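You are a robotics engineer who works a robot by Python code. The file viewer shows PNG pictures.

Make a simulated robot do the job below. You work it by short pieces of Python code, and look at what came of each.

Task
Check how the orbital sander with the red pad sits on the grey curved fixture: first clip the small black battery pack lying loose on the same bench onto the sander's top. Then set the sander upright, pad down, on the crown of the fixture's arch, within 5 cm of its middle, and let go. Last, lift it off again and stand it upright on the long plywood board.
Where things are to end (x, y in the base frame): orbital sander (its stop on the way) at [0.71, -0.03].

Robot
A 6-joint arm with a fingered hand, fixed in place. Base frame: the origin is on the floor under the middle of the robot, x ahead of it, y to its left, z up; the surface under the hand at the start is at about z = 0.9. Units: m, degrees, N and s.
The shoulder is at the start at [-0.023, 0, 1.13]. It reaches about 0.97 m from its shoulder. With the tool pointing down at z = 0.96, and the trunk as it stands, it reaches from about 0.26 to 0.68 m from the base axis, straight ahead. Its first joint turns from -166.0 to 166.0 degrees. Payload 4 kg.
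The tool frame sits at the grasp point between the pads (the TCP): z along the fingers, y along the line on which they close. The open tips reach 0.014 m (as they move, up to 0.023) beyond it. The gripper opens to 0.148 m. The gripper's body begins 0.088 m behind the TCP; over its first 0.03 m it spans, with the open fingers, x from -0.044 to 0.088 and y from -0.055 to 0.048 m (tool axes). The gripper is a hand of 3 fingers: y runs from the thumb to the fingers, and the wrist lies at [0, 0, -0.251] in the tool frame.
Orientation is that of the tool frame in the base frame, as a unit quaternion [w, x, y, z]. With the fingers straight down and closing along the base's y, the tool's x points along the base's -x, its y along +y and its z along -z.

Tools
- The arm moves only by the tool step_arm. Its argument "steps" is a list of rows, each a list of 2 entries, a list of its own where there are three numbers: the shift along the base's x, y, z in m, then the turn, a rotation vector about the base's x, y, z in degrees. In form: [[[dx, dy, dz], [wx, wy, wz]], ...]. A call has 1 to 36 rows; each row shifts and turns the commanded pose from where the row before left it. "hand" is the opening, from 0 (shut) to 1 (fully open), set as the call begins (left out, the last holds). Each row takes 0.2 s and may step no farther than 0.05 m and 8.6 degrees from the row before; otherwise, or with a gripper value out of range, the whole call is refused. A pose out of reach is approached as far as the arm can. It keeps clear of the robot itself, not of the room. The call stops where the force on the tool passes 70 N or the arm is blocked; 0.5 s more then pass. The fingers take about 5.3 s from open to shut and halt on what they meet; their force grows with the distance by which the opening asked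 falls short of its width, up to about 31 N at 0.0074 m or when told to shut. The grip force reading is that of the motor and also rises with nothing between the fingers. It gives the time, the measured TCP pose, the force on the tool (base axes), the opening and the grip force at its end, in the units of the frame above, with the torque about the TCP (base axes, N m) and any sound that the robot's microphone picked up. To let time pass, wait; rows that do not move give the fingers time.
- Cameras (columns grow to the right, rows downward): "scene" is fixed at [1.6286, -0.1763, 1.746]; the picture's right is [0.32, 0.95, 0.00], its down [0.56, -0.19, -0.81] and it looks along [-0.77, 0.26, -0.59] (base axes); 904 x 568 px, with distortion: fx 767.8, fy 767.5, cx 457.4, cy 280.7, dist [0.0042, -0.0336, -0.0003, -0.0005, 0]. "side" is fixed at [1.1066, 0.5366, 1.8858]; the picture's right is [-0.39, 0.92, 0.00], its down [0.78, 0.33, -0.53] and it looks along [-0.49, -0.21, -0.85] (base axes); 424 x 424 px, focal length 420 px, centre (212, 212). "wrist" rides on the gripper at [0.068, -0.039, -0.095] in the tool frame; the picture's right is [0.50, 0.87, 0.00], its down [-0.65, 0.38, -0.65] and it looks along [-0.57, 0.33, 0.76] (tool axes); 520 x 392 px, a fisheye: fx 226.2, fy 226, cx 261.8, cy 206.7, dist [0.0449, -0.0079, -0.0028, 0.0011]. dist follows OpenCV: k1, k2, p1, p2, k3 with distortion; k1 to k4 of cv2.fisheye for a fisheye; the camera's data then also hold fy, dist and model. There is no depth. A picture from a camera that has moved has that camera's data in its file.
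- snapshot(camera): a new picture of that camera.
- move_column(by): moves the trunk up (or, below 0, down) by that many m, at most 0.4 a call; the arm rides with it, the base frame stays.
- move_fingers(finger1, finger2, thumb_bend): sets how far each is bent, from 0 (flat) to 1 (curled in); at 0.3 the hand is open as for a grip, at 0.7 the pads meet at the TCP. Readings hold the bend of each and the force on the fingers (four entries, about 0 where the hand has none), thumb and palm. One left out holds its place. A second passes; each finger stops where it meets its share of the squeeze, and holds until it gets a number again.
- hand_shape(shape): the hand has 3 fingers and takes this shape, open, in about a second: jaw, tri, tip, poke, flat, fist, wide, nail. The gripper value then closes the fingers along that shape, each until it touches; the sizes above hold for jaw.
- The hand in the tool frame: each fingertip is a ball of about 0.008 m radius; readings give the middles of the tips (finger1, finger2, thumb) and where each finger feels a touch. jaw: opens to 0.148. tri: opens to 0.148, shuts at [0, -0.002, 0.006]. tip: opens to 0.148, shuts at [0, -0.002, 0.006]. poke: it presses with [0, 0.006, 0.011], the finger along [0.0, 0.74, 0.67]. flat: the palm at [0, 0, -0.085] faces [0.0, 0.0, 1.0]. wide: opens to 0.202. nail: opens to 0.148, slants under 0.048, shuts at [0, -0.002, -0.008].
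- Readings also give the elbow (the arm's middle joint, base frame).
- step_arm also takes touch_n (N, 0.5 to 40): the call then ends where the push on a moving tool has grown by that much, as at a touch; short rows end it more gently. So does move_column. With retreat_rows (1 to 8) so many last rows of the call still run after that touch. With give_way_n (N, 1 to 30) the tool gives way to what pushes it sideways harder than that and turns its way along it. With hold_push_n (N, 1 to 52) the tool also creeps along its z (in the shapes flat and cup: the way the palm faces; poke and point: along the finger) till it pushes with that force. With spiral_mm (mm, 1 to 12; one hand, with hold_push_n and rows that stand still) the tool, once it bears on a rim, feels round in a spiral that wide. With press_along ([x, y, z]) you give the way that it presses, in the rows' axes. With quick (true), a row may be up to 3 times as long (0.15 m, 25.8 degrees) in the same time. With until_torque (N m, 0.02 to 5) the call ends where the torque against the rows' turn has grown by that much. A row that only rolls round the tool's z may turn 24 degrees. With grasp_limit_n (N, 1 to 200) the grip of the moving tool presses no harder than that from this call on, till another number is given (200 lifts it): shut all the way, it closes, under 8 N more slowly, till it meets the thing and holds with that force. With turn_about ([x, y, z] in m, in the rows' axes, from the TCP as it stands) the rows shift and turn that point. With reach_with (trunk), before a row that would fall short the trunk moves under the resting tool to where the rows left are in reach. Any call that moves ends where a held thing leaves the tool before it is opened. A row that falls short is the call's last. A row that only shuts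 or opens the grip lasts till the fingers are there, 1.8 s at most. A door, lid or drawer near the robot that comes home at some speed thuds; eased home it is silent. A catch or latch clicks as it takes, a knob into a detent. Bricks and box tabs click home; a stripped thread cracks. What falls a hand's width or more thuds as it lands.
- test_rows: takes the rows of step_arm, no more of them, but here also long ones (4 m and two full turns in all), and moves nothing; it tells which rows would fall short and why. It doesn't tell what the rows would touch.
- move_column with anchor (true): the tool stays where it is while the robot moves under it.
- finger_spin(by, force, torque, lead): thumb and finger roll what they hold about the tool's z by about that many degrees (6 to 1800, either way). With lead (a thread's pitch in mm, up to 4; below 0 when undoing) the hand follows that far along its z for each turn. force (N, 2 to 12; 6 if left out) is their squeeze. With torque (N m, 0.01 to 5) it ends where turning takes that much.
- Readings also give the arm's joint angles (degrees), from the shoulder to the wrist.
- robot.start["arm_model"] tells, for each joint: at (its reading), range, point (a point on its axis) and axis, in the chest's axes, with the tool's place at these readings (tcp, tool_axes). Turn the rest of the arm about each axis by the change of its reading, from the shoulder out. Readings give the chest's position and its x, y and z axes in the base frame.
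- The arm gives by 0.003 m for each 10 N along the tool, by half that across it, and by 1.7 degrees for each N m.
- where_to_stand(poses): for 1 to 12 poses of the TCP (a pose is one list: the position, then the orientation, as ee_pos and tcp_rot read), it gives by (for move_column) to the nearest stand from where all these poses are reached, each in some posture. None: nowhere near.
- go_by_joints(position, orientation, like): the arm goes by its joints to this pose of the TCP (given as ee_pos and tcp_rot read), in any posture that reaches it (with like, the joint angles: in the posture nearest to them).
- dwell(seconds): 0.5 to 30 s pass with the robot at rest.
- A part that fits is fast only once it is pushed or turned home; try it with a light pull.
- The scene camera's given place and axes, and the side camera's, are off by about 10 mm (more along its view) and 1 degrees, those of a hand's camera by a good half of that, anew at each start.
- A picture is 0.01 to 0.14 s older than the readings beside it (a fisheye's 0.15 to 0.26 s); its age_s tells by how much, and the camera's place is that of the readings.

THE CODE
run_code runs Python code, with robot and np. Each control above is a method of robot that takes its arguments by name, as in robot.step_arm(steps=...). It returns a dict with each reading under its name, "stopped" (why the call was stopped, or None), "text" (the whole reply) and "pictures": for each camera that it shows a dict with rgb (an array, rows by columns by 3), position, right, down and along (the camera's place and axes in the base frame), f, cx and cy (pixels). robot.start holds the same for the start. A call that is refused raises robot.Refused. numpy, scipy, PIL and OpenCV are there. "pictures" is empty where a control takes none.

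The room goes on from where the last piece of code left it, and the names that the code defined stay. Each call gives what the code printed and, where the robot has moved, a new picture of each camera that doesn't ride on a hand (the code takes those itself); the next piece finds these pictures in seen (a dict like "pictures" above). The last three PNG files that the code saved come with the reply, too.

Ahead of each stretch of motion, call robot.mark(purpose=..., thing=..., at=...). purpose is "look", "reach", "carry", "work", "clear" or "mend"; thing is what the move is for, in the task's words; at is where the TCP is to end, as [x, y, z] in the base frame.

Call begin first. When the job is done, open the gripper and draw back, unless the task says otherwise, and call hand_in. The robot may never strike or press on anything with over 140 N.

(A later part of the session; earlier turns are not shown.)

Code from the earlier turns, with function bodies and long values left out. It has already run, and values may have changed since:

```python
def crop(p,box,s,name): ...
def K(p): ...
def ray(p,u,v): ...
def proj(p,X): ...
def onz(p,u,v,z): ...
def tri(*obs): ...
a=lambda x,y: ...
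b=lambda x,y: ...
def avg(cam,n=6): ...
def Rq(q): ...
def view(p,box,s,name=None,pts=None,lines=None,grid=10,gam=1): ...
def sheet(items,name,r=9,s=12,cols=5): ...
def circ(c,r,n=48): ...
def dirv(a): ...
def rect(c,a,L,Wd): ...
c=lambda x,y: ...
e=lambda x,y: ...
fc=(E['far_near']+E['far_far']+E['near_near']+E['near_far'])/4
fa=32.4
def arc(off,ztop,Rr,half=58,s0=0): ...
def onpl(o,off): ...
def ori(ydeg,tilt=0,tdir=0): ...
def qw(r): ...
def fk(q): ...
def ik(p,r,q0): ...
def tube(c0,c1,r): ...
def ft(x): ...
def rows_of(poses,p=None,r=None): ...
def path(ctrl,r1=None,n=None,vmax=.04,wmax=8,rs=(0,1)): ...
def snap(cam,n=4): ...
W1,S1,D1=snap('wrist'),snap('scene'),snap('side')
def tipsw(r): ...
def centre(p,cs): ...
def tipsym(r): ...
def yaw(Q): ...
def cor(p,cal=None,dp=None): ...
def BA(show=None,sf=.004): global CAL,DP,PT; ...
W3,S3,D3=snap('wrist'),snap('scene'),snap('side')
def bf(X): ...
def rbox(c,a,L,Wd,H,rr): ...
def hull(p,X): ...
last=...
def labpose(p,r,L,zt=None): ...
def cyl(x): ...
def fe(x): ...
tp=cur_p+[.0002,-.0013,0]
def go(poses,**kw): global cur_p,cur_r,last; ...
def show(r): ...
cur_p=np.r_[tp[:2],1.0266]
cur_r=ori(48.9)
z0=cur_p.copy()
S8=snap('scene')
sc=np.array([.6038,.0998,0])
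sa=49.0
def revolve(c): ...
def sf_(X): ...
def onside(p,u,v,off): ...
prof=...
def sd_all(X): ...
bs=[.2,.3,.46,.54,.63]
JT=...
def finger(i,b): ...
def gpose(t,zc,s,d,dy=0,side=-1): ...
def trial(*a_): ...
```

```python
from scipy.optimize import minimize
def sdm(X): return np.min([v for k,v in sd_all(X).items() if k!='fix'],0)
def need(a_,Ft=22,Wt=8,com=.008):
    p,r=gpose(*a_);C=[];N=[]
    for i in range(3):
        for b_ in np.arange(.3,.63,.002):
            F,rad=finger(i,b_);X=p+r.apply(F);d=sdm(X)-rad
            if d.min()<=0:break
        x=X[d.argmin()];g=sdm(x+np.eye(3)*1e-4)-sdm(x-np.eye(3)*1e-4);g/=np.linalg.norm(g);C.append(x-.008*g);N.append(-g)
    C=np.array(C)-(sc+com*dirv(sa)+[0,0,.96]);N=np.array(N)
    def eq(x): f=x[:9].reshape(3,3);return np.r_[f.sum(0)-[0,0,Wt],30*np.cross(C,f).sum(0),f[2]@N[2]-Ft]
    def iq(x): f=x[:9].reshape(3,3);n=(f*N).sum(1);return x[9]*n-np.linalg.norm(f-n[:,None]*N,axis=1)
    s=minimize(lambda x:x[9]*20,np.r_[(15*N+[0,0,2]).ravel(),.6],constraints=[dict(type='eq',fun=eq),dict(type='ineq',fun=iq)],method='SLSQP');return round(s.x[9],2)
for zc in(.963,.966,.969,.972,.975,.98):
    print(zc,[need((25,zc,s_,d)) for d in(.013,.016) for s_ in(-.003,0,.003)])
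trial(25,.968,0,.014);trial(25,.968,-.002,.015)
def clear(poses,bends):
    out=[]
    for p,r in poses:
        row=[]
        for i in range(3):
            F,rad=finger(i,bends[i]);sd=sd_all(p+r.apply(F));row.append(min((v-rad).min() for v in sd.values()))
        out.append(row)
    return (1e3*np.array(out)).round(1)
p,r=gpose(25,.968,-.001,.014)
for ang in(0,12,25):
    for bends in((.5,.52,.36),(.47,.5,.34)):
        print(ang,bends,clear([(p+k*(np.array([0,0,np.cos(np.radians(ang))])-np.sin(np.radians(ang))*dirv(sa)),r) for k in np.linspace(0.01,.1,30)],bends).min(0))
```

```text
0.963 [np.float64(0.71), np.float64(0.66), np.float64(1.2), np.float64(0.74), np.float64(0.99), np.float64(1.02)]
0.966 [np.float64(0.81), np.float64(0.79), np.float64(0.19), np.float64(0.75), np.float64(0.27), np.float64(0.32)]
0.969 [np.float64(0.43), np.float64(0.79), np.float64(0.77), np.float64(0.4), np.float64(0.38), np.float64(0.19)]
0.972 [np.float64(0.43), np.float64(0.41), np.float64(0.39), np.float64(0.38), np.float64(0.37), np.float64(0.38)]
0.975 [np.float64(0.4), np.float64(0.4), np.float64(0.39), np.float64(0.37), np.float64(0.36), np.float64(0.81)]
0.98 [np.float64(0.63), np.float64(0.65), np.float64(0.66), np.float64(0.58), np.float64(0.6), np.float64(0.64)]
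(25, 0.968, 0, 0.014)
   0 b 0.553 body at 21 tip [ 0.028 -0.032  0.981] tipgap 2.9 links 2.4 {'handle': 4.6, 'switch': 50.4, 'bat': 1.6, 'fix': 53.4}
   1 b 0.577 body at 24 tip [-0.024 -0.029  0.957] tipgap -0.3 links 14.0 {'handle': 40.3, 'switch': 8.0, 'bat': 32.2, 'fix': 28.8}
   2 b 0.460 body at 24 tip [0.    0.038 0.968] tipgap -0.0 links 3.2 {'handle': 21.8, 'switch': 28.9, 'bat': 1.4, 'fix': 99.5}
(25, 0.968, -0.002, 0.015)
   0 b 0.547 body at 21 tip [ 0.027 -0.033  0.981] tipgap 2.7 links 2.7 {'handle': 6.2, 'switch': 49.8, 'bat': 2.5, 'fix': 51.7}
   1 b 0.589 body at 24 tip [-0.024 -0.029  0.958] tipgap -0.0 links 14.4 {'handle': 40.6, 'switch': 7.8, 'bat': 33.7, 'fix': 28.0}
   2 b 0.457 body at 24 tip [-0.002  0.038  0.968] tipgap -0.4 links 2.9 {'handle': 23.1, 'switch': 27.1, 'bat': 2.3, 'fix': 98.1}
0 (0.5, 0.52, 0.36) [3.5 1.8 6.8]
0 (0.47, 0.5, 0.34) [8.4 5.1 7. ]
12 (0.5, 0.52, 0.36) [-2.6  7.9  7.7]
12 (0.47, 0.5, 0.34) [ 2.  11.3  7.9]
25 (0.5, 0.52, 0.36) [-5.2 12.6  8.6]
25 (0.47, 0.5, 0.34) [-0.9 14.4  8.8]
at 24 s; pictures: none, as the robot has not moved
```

```python
GP,GR=gpose(25,.972,0,.0155);bends=(.45,.5,.34)
up=np.array([0,0,1.])-.1*dirv(sa)
ctrl=[cur_p+[0,0,.06],GP+.13*up,GP+.075*up,GP]
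ps=path(ctrl,GR,vmax=.02,wmax=8.4,rs=(.08,.66))
print(robot.test_rows(steps=rows_of(ps))['text'])
for (p_,r_),c_ in zip(ps,clear(ps,bends)): print(p_.round(3),c_)
```

```text
every row is in reach
fingertips at the last pose, as now bent (base frame): [[0.635, 0.093, 0.979], [0.615, 0.071, 0.964], [0.575, 0.126, 0.971]]
[0.616 0.117 1.031] [21.5 11.1 17.6]
[0.616 0.116 1.037] [21.3 11.  20.1]
[0.615 0.116 1.045] [23.2 11.3 22. ]
[0.615 0.114 1.053] [28.7 12.6 24. ]
[0.614 0.112 1.061] [35.2 16.7 26.4]
[0.614 0.109 1.068] [42.1 22.7 29.6]
[0.612 0.104 1.075] [48.6 28.4 34.1]
[0.611 0.097 1.079] [51.6 31.8 37.8]
[0.61  0.091 1.075] [47.6 28.  35.1]
[0.61  0.088 1.067] [41.6 20.9 29.3]
[0.61  0.086 1.059] [35.2 14.6 24. ]
[0.61  0.085 1.051] [28.4 10.5 20.6]
[0.61  0.085 1.043] [21.9  9.4 19.7]
[0.61  0.085 1.035] [16.9  8.7 19.6]
[0.611 0.085 1.026] [13.   8.8 19.4]
[0.611 0.085 1.018] [10.9  8.2 17.1]
[0.612 0.085 1.01 ] [11.1  8.1 13.8]
[0.612 0.086 1.002] [11.6 10.9 13.1]
[0.613 0.087 0.994] [12.3 14.8 10.6]
[0.613 0.087 0.986] [13.2 14.3  6.9]
[0.614 0.088 0.98 ] [12.3 13.4  3.9]
[0.614 0.088 0.977] [11.5 12.4  2.7]
at 24 s; pictures: scene, side
```

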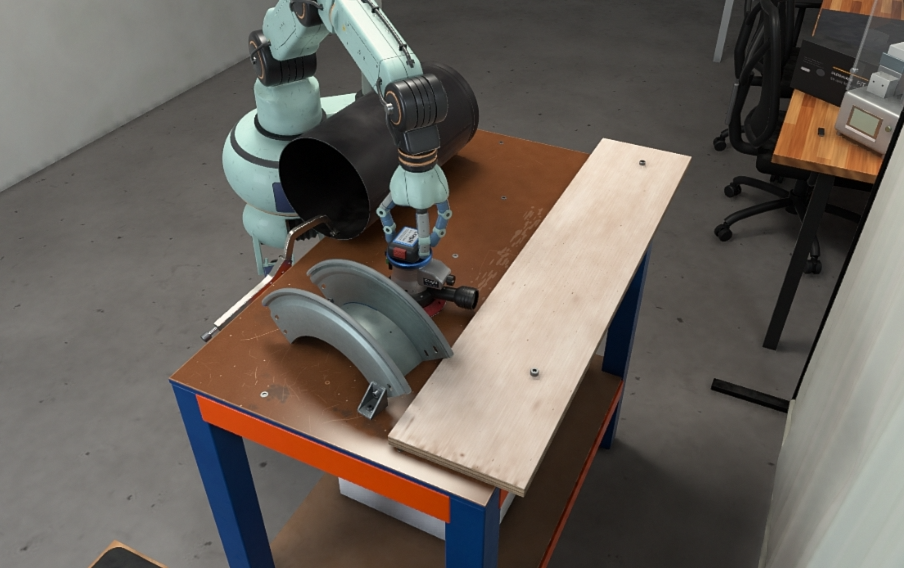

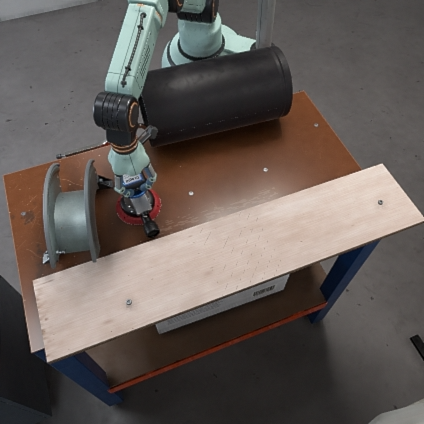

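```python
robot.mark(purpose='clear',thing='battery pack',at=cur_p.tolist())
last=robot.move_fingers(finger1=bends[0],finger2=bends[1],thumb_bend=bends[2]);show(last)
robot.mark(purpose='reach',thing='orbital sander',at=GP.tolist())
go(ps[:-3],grasp_limit_n=22)
if not last['stopped']: go(ps[-3:],touch_n=4)
W9,S9,D9=snap('wrist'),snap('scene'),snap('side');r9=last
view(W9,(0,0,520,392),2,'a.png',pts=proj(cor(W9),[sc+[0,0,1.0345],PT['w4'],PT['w5']]+list(tipsw(last))),grid=20,gam=.7)
view(S9,(350,190,490,325),7,'b.png',gam=.7)
view(D9,(85,140,185,245),8,'c.png',gam=.7)
```

```text
clock: 25.2
ee_pos: [0.6168, 0.1169, 1.0288]
tcp_rot: [0.0, 0.349, 0.937, -0.001]
wrist_force: [-0.5, 0.0, 0.5]
mean force: [-0.02, -0.18, -0.94]
moment: [-0.01, -0.01, -0.02]
opening: 0.0858
grip_force: 0.0
shape: fingers
bend: [0.51, 0.52, 0.37]
finger forces: [0.0, 0.1, 0.1, 0.1, 0.0, 0.1]
fingertips: [[0.0357, 0.0209, 0.008], [-0.0348, 0.0206, 0.0065], [-0.0002, -0.0736, 0.0072]]
joint angles: [-10.8, 42.2, 0.0, 57.7, -1.5, 73.1, -38.0] 

clock: 29.5
ee_pos: [0.613, 0.0866, 0.9916]
tcp_rot: [-0.088, 0.889, 0.404, 0.199]
wrist_force: [0.7, -0.4, -0.3]
moment: [-0.03, 0.0, -0.01]
opening: 0.0998
grip_force: 0.1
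shape: fingers
bend: [0.45, 0.5, 0.36]
finger forces: [0.1, 0.1, 0.0, 0.0, 0.1, 0.0]
fingertips: [[0.0473, 0.0265, 0.006], [-0.0386, 0.0214, 0.0065], [0.0, -0.0772, 0.0062]]
joint angles: [-0.7, 31.9, 0.0, 87.5, 29.3, 39.5, 21.2] 

clock: 30.7
ee_pos: [0.6136, 0.0873, 0.9788]
tcp_rot: [-0.089, 0.888, 0.404, 0.198]
wrist_force: [-1.2, -0.2, 1.6]
moment: [0.03, 0.02, -0.02]
opening: 0.1035
grip_force: 0.9
shape: fingers
bend: [0.45, 0.5, 0.34]
finger forces: [0.1, 0.0, 0.1, 0.0, 1.8, 0.0]
fingertips: [[0.0473, 0.0265, 0.006], [-0.0386, 0.0214, 0.0065], [-0.0004, -0.0826, 0.0052]]
touch: [-, -, [-0.0001, -0.048, -0.0606]]
joint angles: [-0.8, 33.2, 0.0, 87.8, 30.3, 38.2, 20.0]
at 31 s; pictures: scene, side, a.png, b.png, c.png
```

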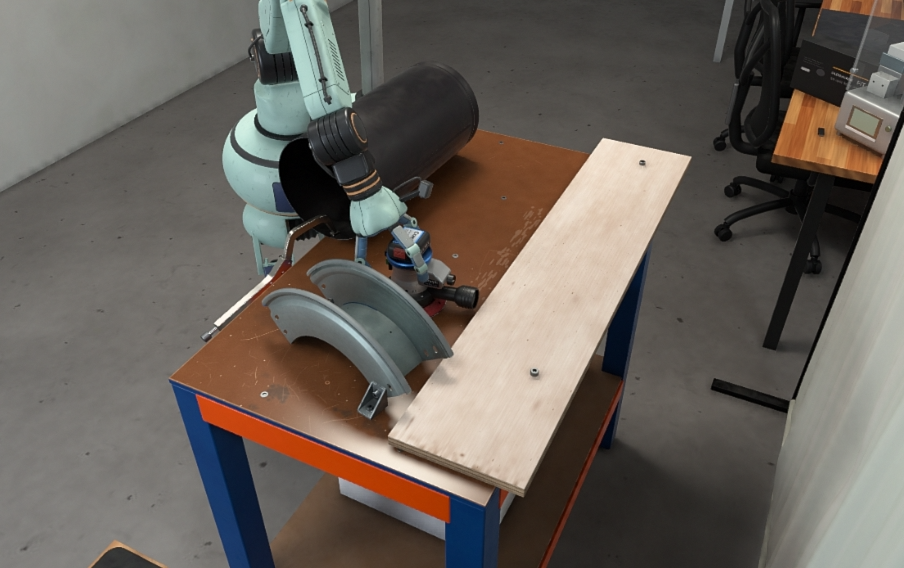

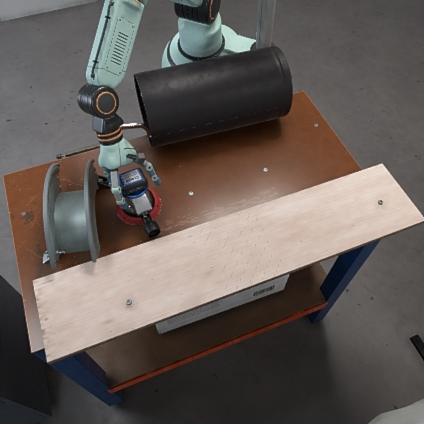

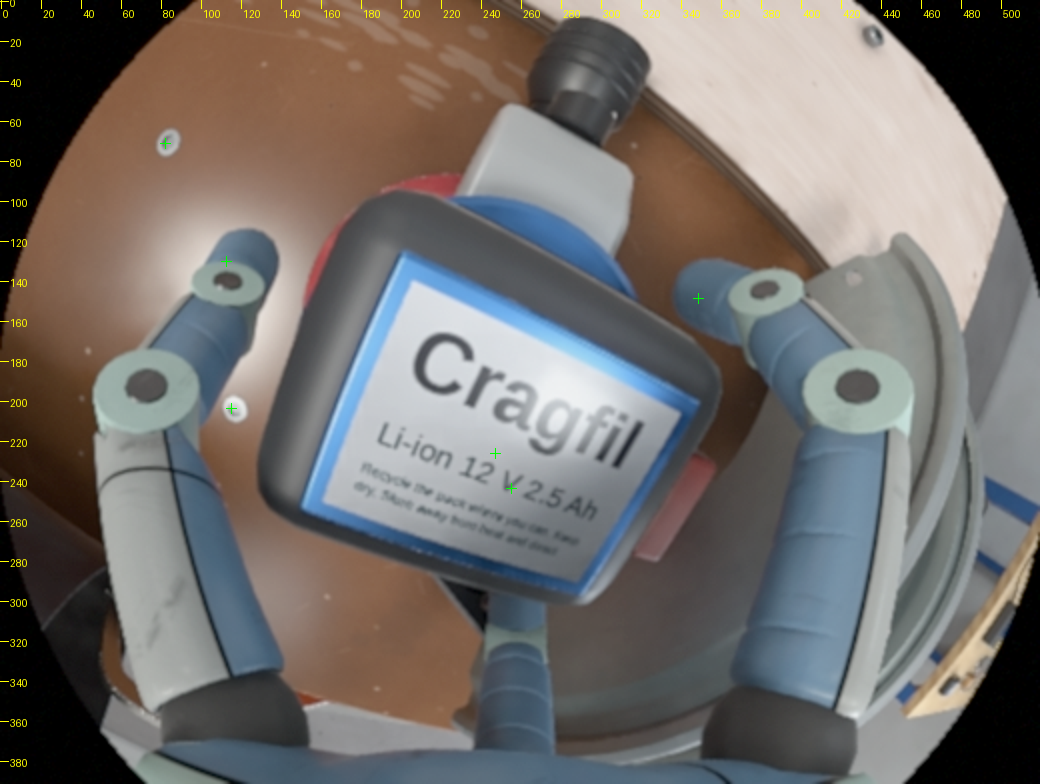

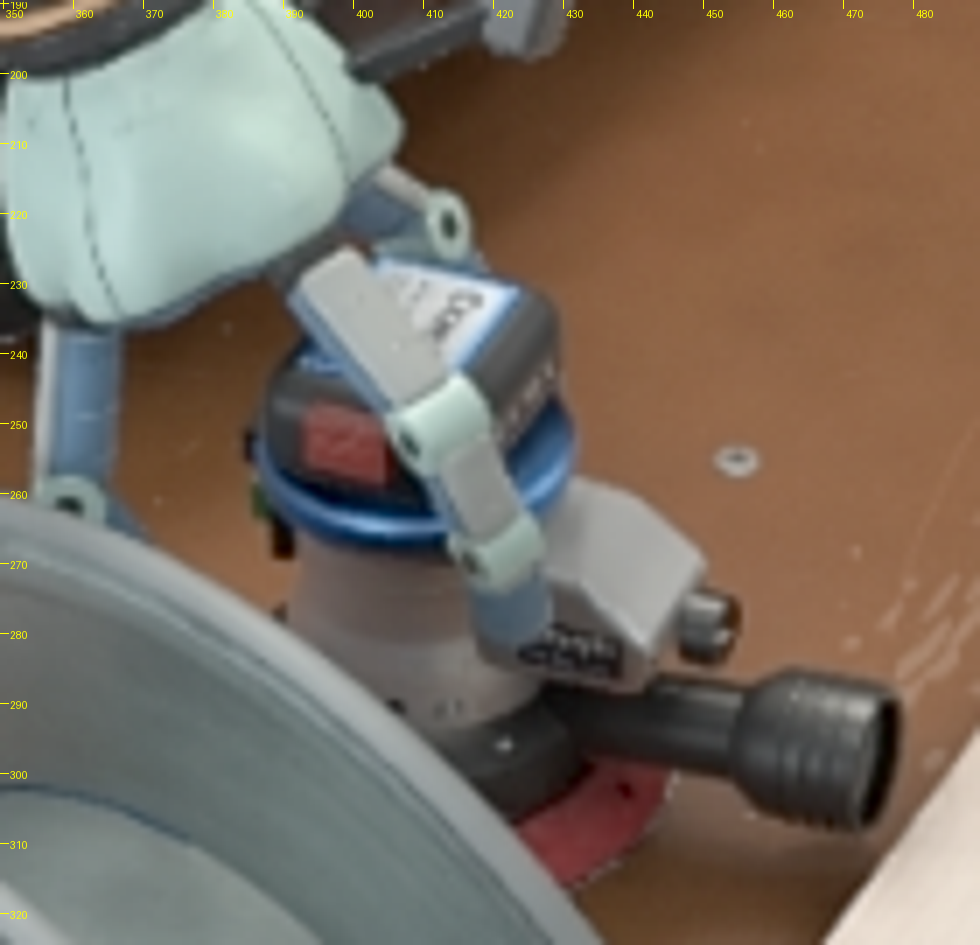

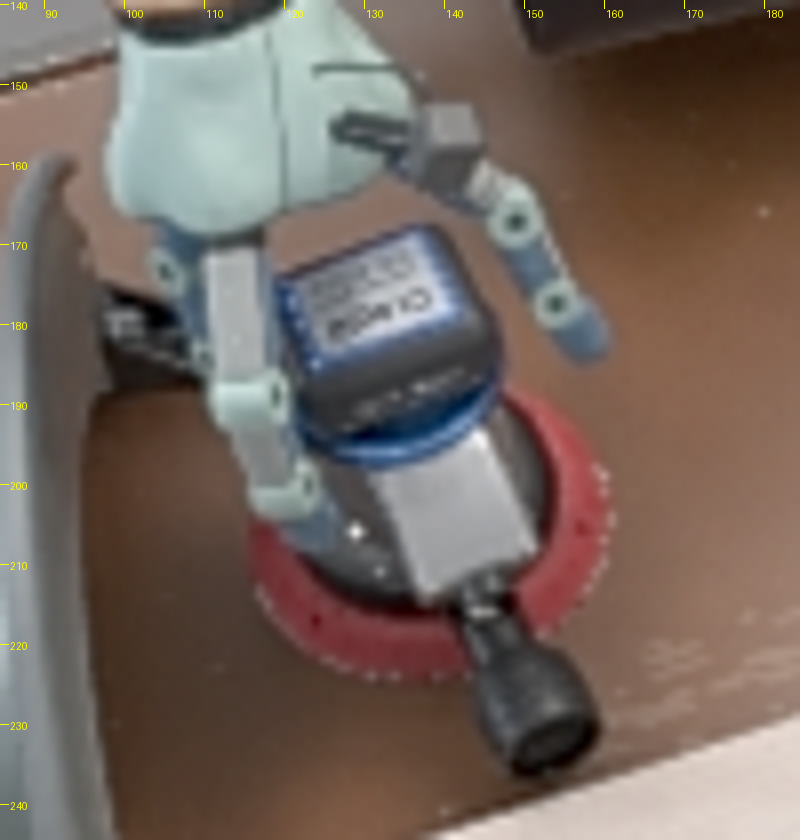

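```python
print(sf_(np.array(r9['ee_pos'])+Rq(r9['tcp_rot']).apply([0,-.048,-.0606])))
L9=[(160.5,250),(205.5,140),(340,206),(285,285)]
t_,a_,c_=labpose(W9,r9,L9);print(sf_(np.array(r9['ee_pos'])+Rq(r9['tcp_rot']).apply(t_)))
Q=np.array([onz(cor(W9),*x,1.0345) for x in L9]);print(sf_(Q.mean(0)),yaw(Q))
_sd=sd_all
def sd_all(X):
    o=_sd(X);e=np.abs(sf_(X)-[0,0,1.0185])-[.0262,.032,.016];o['bat']=np.linalg.norm(np.maximum(e,0),axis=1)+np.minimum(e.max(1),0);return o
print(clear([(np.array(r9['ee_pos']),GR)],bends))
for a_ in[(25,.976,0,.012),(25,.976,-.003,.012),(25,.974,-.004,.011),(25,.978,-.002,.013),(29,.975,-.002,.012),(32,.973,-.001,.013)]: trial(*a_);print(need(a_))
```

```text
[[-0.0286  0.0326  1.0336]]
[[ 0.0002 -0.0017  1.0349]]
[[ 0.0005 -0.0013  1.0345]] (np.float64(-39.431123062789844), np.float64(-43.00539510790934), np.float64(0.04106643314758083), np.float64(0.031178666792777168))
[[ 8.7 13.2 -0.1]]
(25, 0.976, 0, 0.012)
   0 b 0.520 body at 24 tip [ 0.032 -0.033  0.991] tipgap -0.0 links 6.7 {'handle': 7.9, 'switch': 55.2, 'bat': 0.8, 'fix': 54.5}
   1 b 0.571 body at 24 tip [-0.025 -0.028  0.964] tipgap -0.4 links 13.5 {'handle': 40.9, 'switch': 6.3, 'bat': 24.7, 'fix': 30.4}
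   2 b 0.472 body at 24 tip [-0.     0.038  0.976] tipgap -0.1 links 0.9 {'handle': 21.7, 'switch': 28.8, 'bat': 1.5, 'fix': 103.0}
0.4
(25, 0.976, -0.003, 0.012)
   0 b 0.508 bat at 21 tip [ 0.031 -0.034  0.992] tipgap -0.1 links 6.8 {'handle': 9.2, 'switch': 54.3, 'bat': -0.3, 'fix': 53.3}
   1 b 0.583 body at 24 tip [-0.026 -0.027  0.965] tipgap -0.4 links 14.1 {'handle': 41.9, 'switch': 5.0, 'bat': 25.6, 'fix': 30.2}
   2 b 0.472 body at 24 tip [-0.003  0.038  0.976] tipgap -0.0 links 1.4 {'handle': 24.1, 'switch': 26.6, 'bat': 2.6, 'fix': 102.4}
0.45
(25, 0.974, -0.004, 0.011)
   0 b 0.499 bat at 20 tip [ 0.031 -0.034  0.99 ] tipgap -0.1 links 5.9 {'handle': 8.3, 'switch': 54.5, 'bat': -0.1, 'fix': 53.8}
   1 b 0.583 body at 24 tip [-0.027 -0.026  0.963] tipgap -0.4 links 14.2 {'handle': 42.8, 'switch': 3.9, 'bat': 27.7, 'fix': 30.9}
   2 b 0.478 body at 24 tip [-0.004  0.038  0.974] tipgap -0.0 links 2.4 {'handle': 24.9, 'switch': 25.8, 'bat': 3.4, 'fix': 102.7}
0.43
(25, 0.978, -0.002, 0.013)
   0 b 0.514 bat at 21 tip [ 0.031 -0.034  0.993] tipgap 0.3 links 8.1 {'handle': 10.5, 'switch': 54.6, 'bat': -0.3, 'fix': 52.9}
   1 b 0.583 body at 24 tip [-0.025 -0.028  0.967] tipgap -0.3 links 13.9 {'handle': 41.1, 'switch': 6.1, 'bat': 23.5, 'fix': 29.6}
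   2 b 0.463 body at 20 tip [-0.002  0.038  0.978] tipgap 0.5 links 1.3 {'handle': 23.7, 'switch': 27.7, 'bat': 2.6, 'fix': 102.2}
0.68
(29, 0.975, -0.002, 0.012)
   0 b 0.499 bat at 21 tip [ 0.032 -0.035  0.994] tipgap 1.1 links 8.2 {'handle': 11.0, 'switch': 55.5, 'bat': -0.1, 'fix': 52.0}
   1 b 0.574 body at 24 tip [-0.026 -0.028  0.962] tipgap -0.2 links 14.2 {'handle': 41.5, 'switch': 5.9, 'bat': 29.1, 'fix': 29.6}
   2 b 0.472 body at 24 tip [-0.002  0.038  0.975] tipgap -0.1 links 1.8 {'handle': 23.3, 'switch': 27.3, 'bat': 4.3, 'fix': 100.5}
0.48
(32, 0.973, -0.001, 0.013)
   0 b 0.502 bat at 21 tip [ 0.032 -0.035  0.993] tipgap 1.4 links 7.8 {'handle': 11.3, 'switch': 55.3, 'bat': -0.1, 'fix': 50.3}
   1 b 0.571 body at 24 tip [-0.024 -0.029  0.958] tipgap -0.1 links 14.2 {'handle': 40.5, 'switch': 7.4, 'bat': 32.2, 'fix': 28.5}
   2 b 0.466 body at 24 tip [-0.001  0.038  0.973] tipgap -0.1 links 2.7 {'handle': 22.6, 'switch': 28.1, 'bat': 5.4, 'fix': 97.9}
0.48
at 31 s; pictures: none, as the robot has not moved
```

```python
import itertools
def score(a_):
    p,r=gpose(*a_);cl=[];tz=[]
    for i in range(3):
        lo,hi=.42,.63
        for _ in range(8):
            b_=(lo+hi)/2;F,rad=finger(i,b_);X=p+r.apply(F);sd=sd_all(X)
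            if (sd['body']-rad).min()>0: lo=b_
            else: hi=b_
        cl+=[(sd['bat']-rad).min(),(sd['switch']-rad).min()-.003,(sd['handle']-rad).min()];tz.append(X[-1,2])
    return min(cl),tz
res=[]
for a_ in itertools.product((25,28,31),(.971,.973,.975,.977),(-.002,0,.002,.004),(.010,.012,.014,.016),(-5,0,5)):
    m,tz=score(a_)
    if tz[1]>=.9595: res.append((m,a_,tz))
res.sort(key=lambda x:-x[0])
for m,a_,tz in res[:14]: print(round(m*1e3,1),a_,np.round(tz,3),need(a_))
```

```text
1.9 (31, 0.973, -0.002, 0.016, -5) [0.991 0.96  0.973] 0.41
1.6 (25, 0.977, 0.004, 0.012, 0) [0.991 0.964 0.977] 0.64
1.6 (31, 0.973, 0, 0.016, -5) [0.99  0.96  0.973] 0.41
1.4 (31, 0.975, -0.002, 0.016, -5) [0.993 0.962 0.975] 0.41
1.3 (28, 0.975, -0.002, 0.016, -5) [0.991 0.964 0.975] 0.39
1.3 (25, 0.975, -0.002, 0.014, 5) [0.99  0.964 0.975] 0.39
1.2 (25, 0.977, 0.002, 0.012, 0) [0.992 0.965 0.977] 0.64
1.2 (25, 0.977, 0.004, 0.01, 0) [0.992 0.963 0.977] 0.67
1.2 (28, 0.973, 0, 0.016, 5) [0.989 0.961 0.973] 0.39
1.2 (25, 0.977, 0, 0.012, 5) [0.992 0.965 0.977] 0.41
1.2 (28, 0.973, 0, 0.014, 5) [0.989 0.96  0.973] 0.42
1.2 (28, 0.975, 0, 0.014, 5) [0.991 0.962 0.975] 0.41
1.1 (25, 0.975, 0.004, 0.012, -5) [0.989 0.962 0.975] 0.4
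1.1 (25, 0.977, -0.002, 0.016, -5) [0.991 0.967 0.977] 0.59
at 31 s; pictures: none, as the robot has not moved
```

```python
GP,GR=gpose(28,.974,0,.014)
robot.mark(purpose='reach',thing='orbital sander',at=GP.tolist())
go(path([GP],GR,n=2))
last=robot.move_fingers(finger1=.565,finger2=.61,thumb_bend=.51);show(last)
if last['grip_force']<18: last=robot.dwell(seconds=1.0);show(last)
W10,S10,D10=snap('wrist'),snap('scene'),snap('side');r10=last
view(W10,(0,0,520,392),2,'a.png',pts=proj(cor(W10),[sc+[0,0,1.0345],PT['w4'],PT['w5']]+list(tipsw(last))),grid=20,gam=.7)
view(S10,(350,190,490,325),7,'b.png',gam=.7)
print(sf_(tipsw(last)))
```

```text
clock: 31.6
ee_pos: [0.6132, 0.0874, 0.9809]
tcp_rot: [-0.099, 0.883, 0.402, 0.219]
wrist_force: [0.1, 0.0, -0.1]
moment: [-0.03, -0.01, 0.02]
opening: 0.0993
grip_force: 0.0
shape: fingers
bend: [0.45, 0.5, 0.36]
finger forces: [0.0, 0.0, 0.0, 0.0, 0.0, 0.0]
fingertips: [[0.0473, 0.0265, 0.006], [-0.0386, 0.0214, 0.0065], [-0.0003, -0.0776, 0.0059]]
joint angles: [0.0, 32.5, 0.0, 89.9, 35.9, 36.7, 14.4] 

clock: 32.8
ee_pos: [0.6129, 0.0879, 0.9793]
tcp_rot: [-0.095, 0.884, 0.403, 0.218]
wrist_force: [-2.2, 0.8, 0.0]
mean force: [-0.59, 0.62, 0.09]
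moment: [-0.36, -0.12, 0.03]
opening: 0.0602
grip_force: 16.5
shape: fingers
bend: [0.54, 0.58, 0.5]
finger forces: [7.6, 9.4, 0.0, 0.0, 16.8, 0.0]
fingertips: [[0.0316, 0.0208, 0.0056], [-0.0226, 0.0184, 0.0073], [0.0005, -0.0466, 0.0065]]
touch: [[0.0367, 0.0191, -0.0041], [-0.0223, 0.0138, 0.0127], [0.0026, -0.0466, -0.018]]
joint angles: [-0.2, 32.4, 0.0, 90.1, 35.3, 36.2, 14.8] 

clock: 33.9
ee_pos: [0.6131, 0.0896, 0.9785]
tcp_rot: [-0.094, 0.883, 0.405, 0.219]
wrist_force: [-0.5, 0.4, -0.5]
mean force: [-1.29, 1.03, -0.17]
moment: [-0.43, -0.15, -0.01]
opening: 0.0599
grip_force: 17.8
shape: fingers
bend: [0.54, 0.58, 0.5]
finger forces: [8.0, 10.3, 0.1, 0.1, 17.6, 0.0]
fingertips: [[0.031, 0.0221, 0.006], [-0.0226, 0.0184, 0.0073], [-0.0002, -0.0457, 0.0058]]
touch: [[0.0353, 0.02, -0.0039], [-0.0234, 0.0149, 0.013], [0.0032, -0.0476, -0.0171]]
joint angles: [-0.3, 32.4, 0.0, 90.1, 35.2, 36.0, 14.9] 

[[ 0.0287 -0.0356  0.9878]
 [-0.0182 -0.0323  0.9618]
 [ 0.0008  0.0319  0.9727]]
at 34 s; pictures: scene, side, a.png, b.png
```

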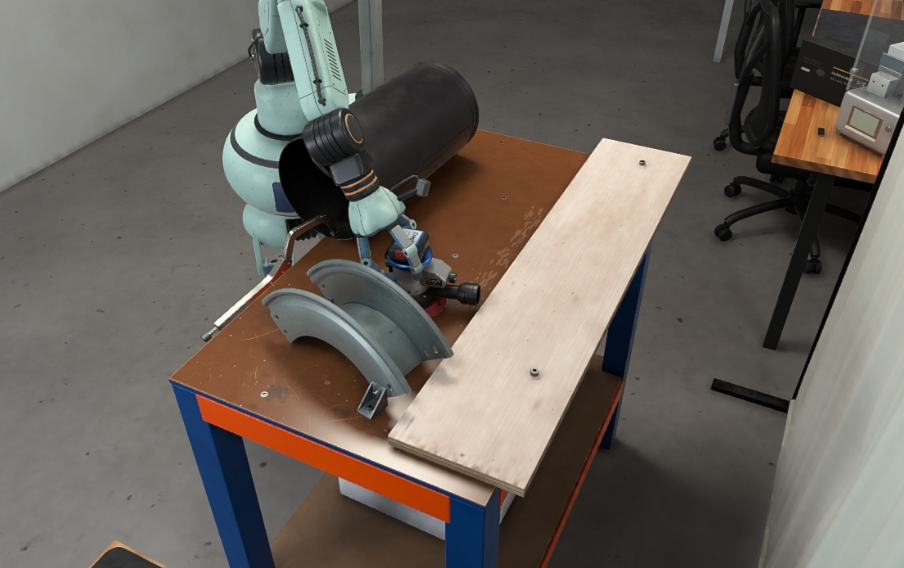

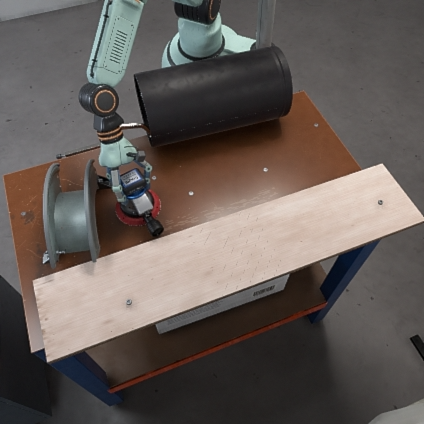

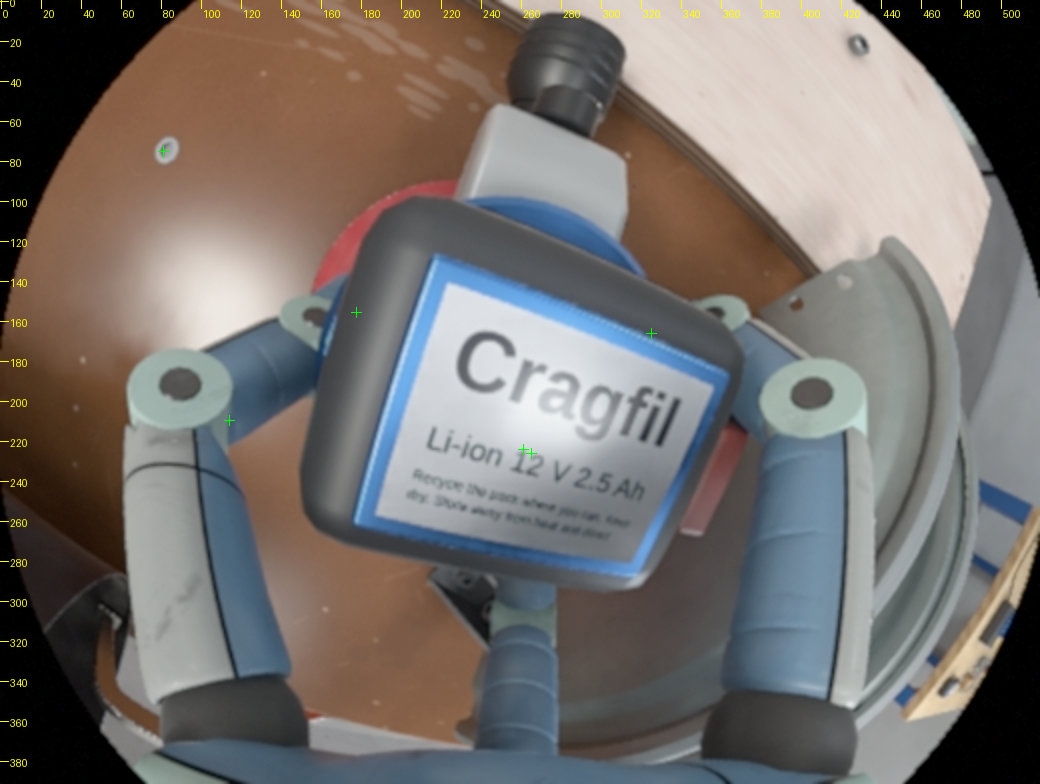

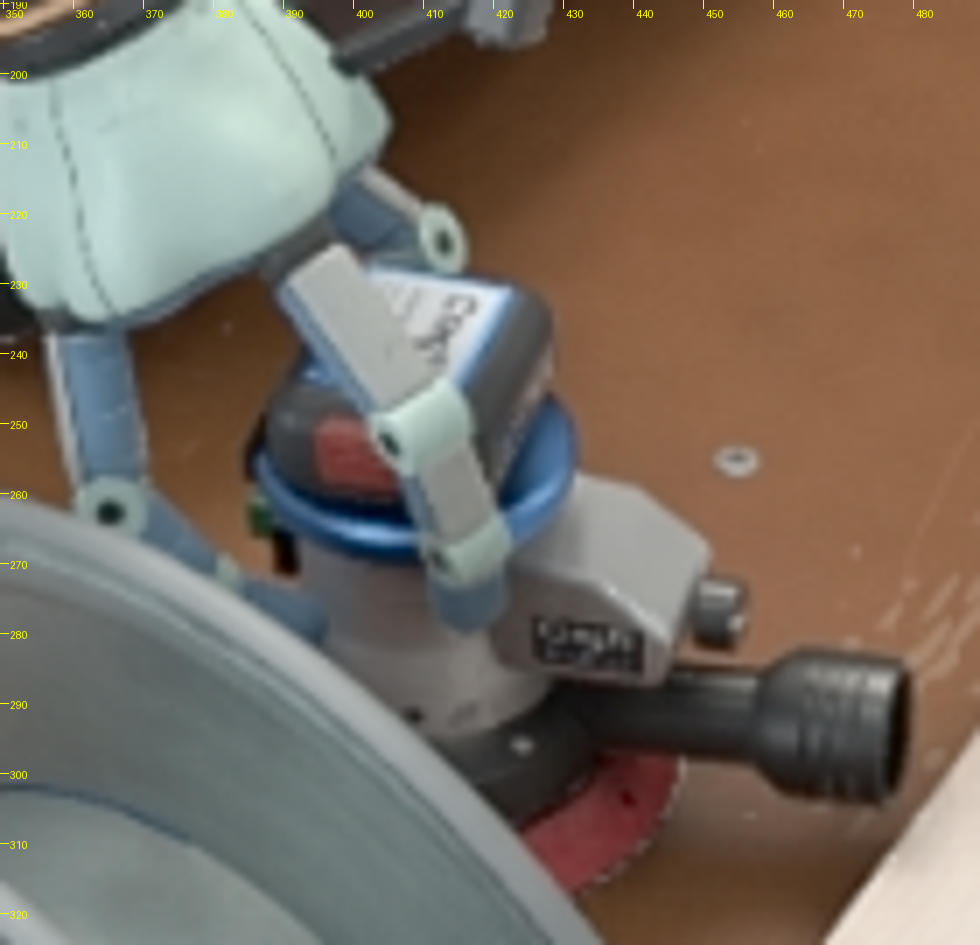

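```python
robot.mark(purpose='carry',thing='orbital sander',at=[.705,-.035,1.125])
last=robot.move_fingers(finger1=.575,finger2=.61,thumb_bend=.54);show(last)
p0=cur_p.copy()
go([(p0+[0,0,z],cur_r) for z in(.003,.008,.014,.02,.025,.027)])
W11,S11,D11=snap('wrist'),snap('scene'),snap('side');r11=last
view(W11,(0,0,520,392),2,'a.png',grid=20,gam=.7)
view(S11,(350,180,490,320),7,'b.png',gam=.7)
view(D11,(85,135,185,240),8,'c.png',gam=.7)
```

```text
clock: 35.3
ee_pos: [0.6131, 0.0896, 0.9783]
tcp_rot: [-0.093, 0.884, 0.402, 0.219]
wrist_force: [0.4, 0.1, -2.3]
mean force: [-0.55, 0.0, 0.01]
moment: [-0.36, -0.11, -0.02]
opening: 0.0586
grip_force: 26.5
shape: fingers
bend: [0.54, 0.58, 0.51]
finger forces: [15.0, 12.1, 0.0, 0.1, 25.8, 0.1]
fingertips: [[0.0311, 0.0202, 0.0072], [-0.0226, 0.0184, 0.0073], [-0.0003, -0.046, 0.0067]]
touch: [[0.0377, 0.0192, -0.0036], [-0.0233, 0.0151, 0.014], [0.0024, -0.0472, -0.0169]]
joint angles: [-0.3, 32.4, 0.0, 90.1, 35.2, 36.0, 15.0] 

clock: 37.5
ee_pos: [0.6136, 0.088, 1.0068]
tcp_rot: [-0.1, 0.883, 0.402, 0.22]
wrist_force: [0.2, -0.1, -11.8]
moment: [-0.22, -0.01, -0.02]
opening: 0.0591
grip_force: 26.7
shape: fingers
bend: [0.53, 0.59, 0.51]
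finger forces: [16.5, 10.0, 0.1, 0.1, 26.3, 0.1]
fingertips: [[0.0321, 0.0208, 0.006], [-0.0236, 0.0158, 0.0071], [-0.0003, -0.046, 0.0067]]
touch: [[0.0375, 0.0191, -0.0027], [-0.0228, 0.0123, 0.0123], [0.0032, -0.0456, -0.0175]]
joint angles: [0.0, 30.0, 0.0, 89.5, 34.2, 39.0, 16.8]
at 38 s; pictures: scene, side, a.png, b.png, c.png
```

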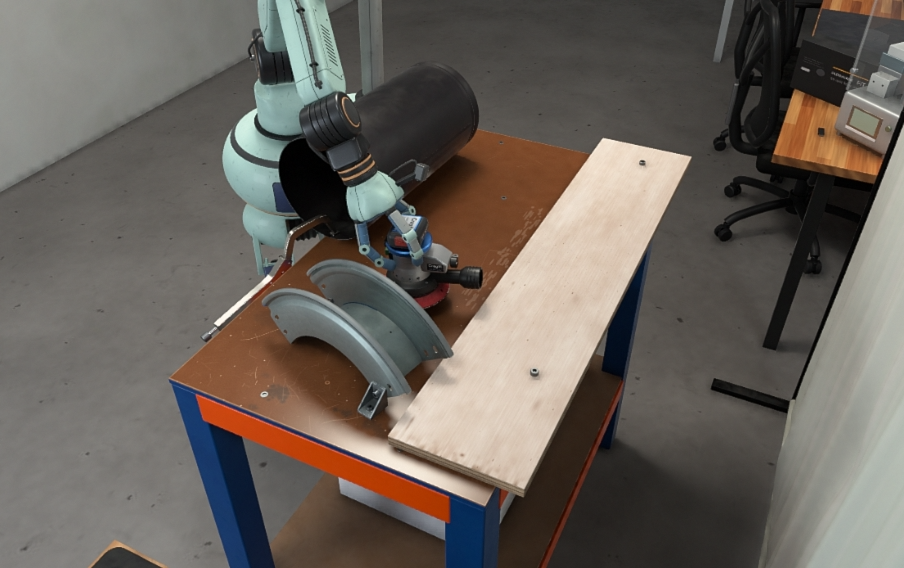

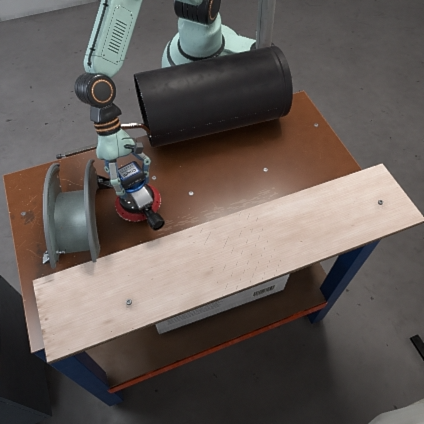

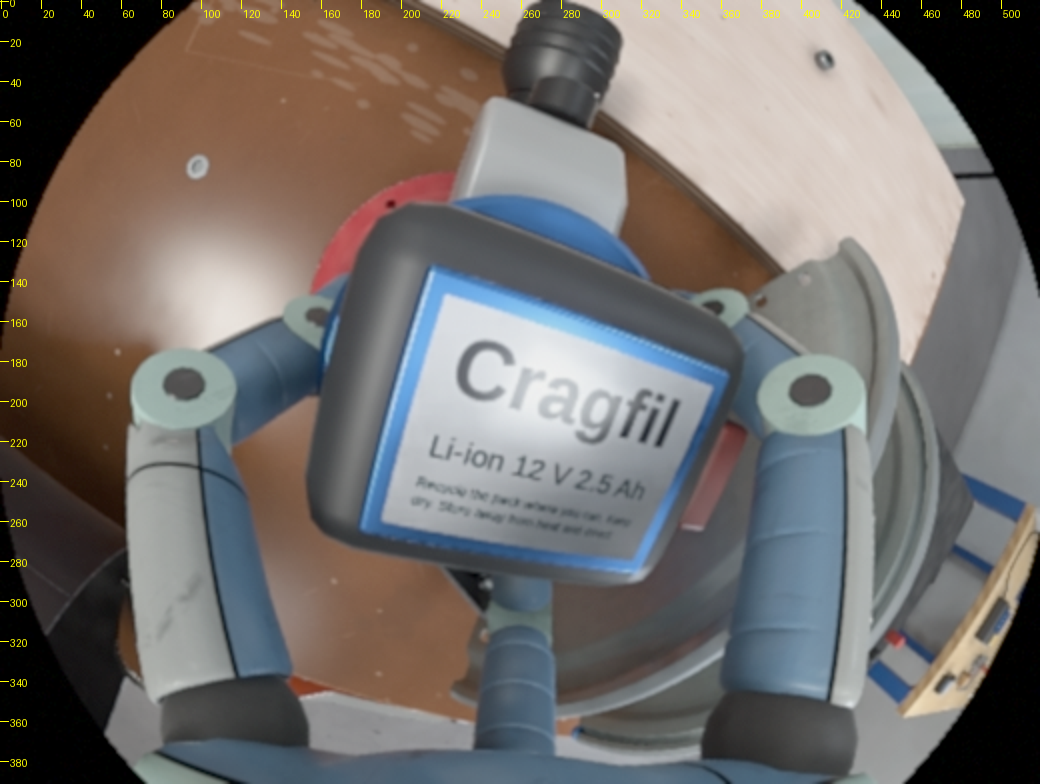

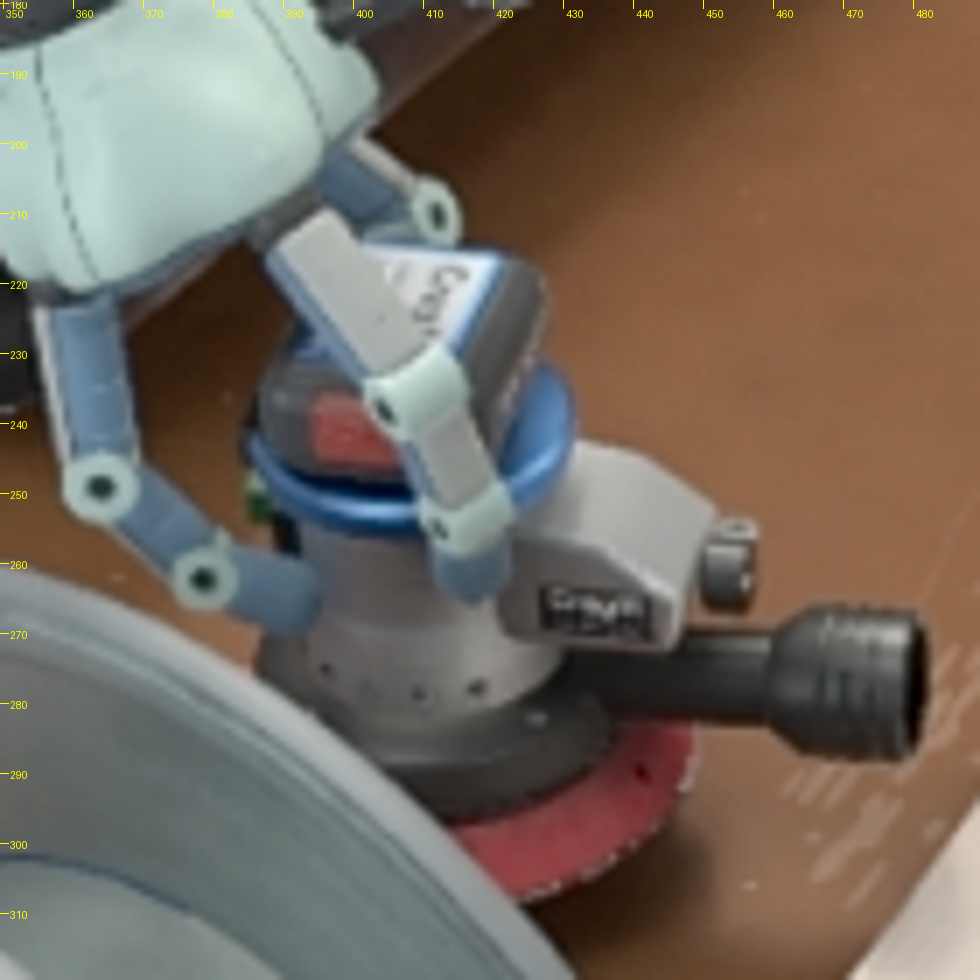

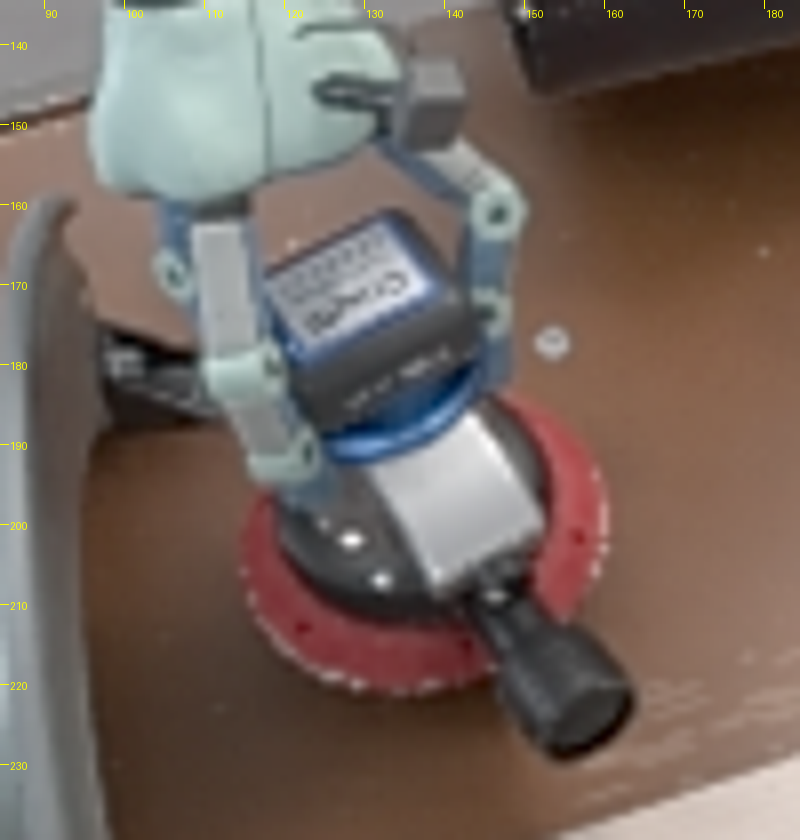

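```python
L9=[(160.5,250),(205.5,140),(340,206),(285,285)];L11=[(190,261),(221.5,146.5),(357,192),(314.5,279)]
sheet([('9',W9,*x) for x in L9]+[('9h',W9,252,51)]+[('11',W11,*x) for x in L11]+[('11h',W11,244.5,48)]+
[('9h2',W9,315,86),('11h2',W11,311,75),('9scr',S9,421.7,296),('11scr',S11,426.2,282),('9scrD',D9,132,210.7),('11scrD',D11,132.2,207),('9lab',S9,423.3,230.5),('11lab',S11,421,216),('9hc',S9,442,282),('11hc',S11,446.3,265.5)],'a.png')
sheet([('9noz',S9,474.8,297),('11noz',S11,480.3,277.3),('9noz',D9,154,232.2),('11noz',D11,157.8,224.6),('9l',D9,130.5,176.3),('11l',D11,128.7,168.8)],'b.png',r=16,s=11,cols=3)
```

```text
at 38 s; pictures: a.png, b.png
```

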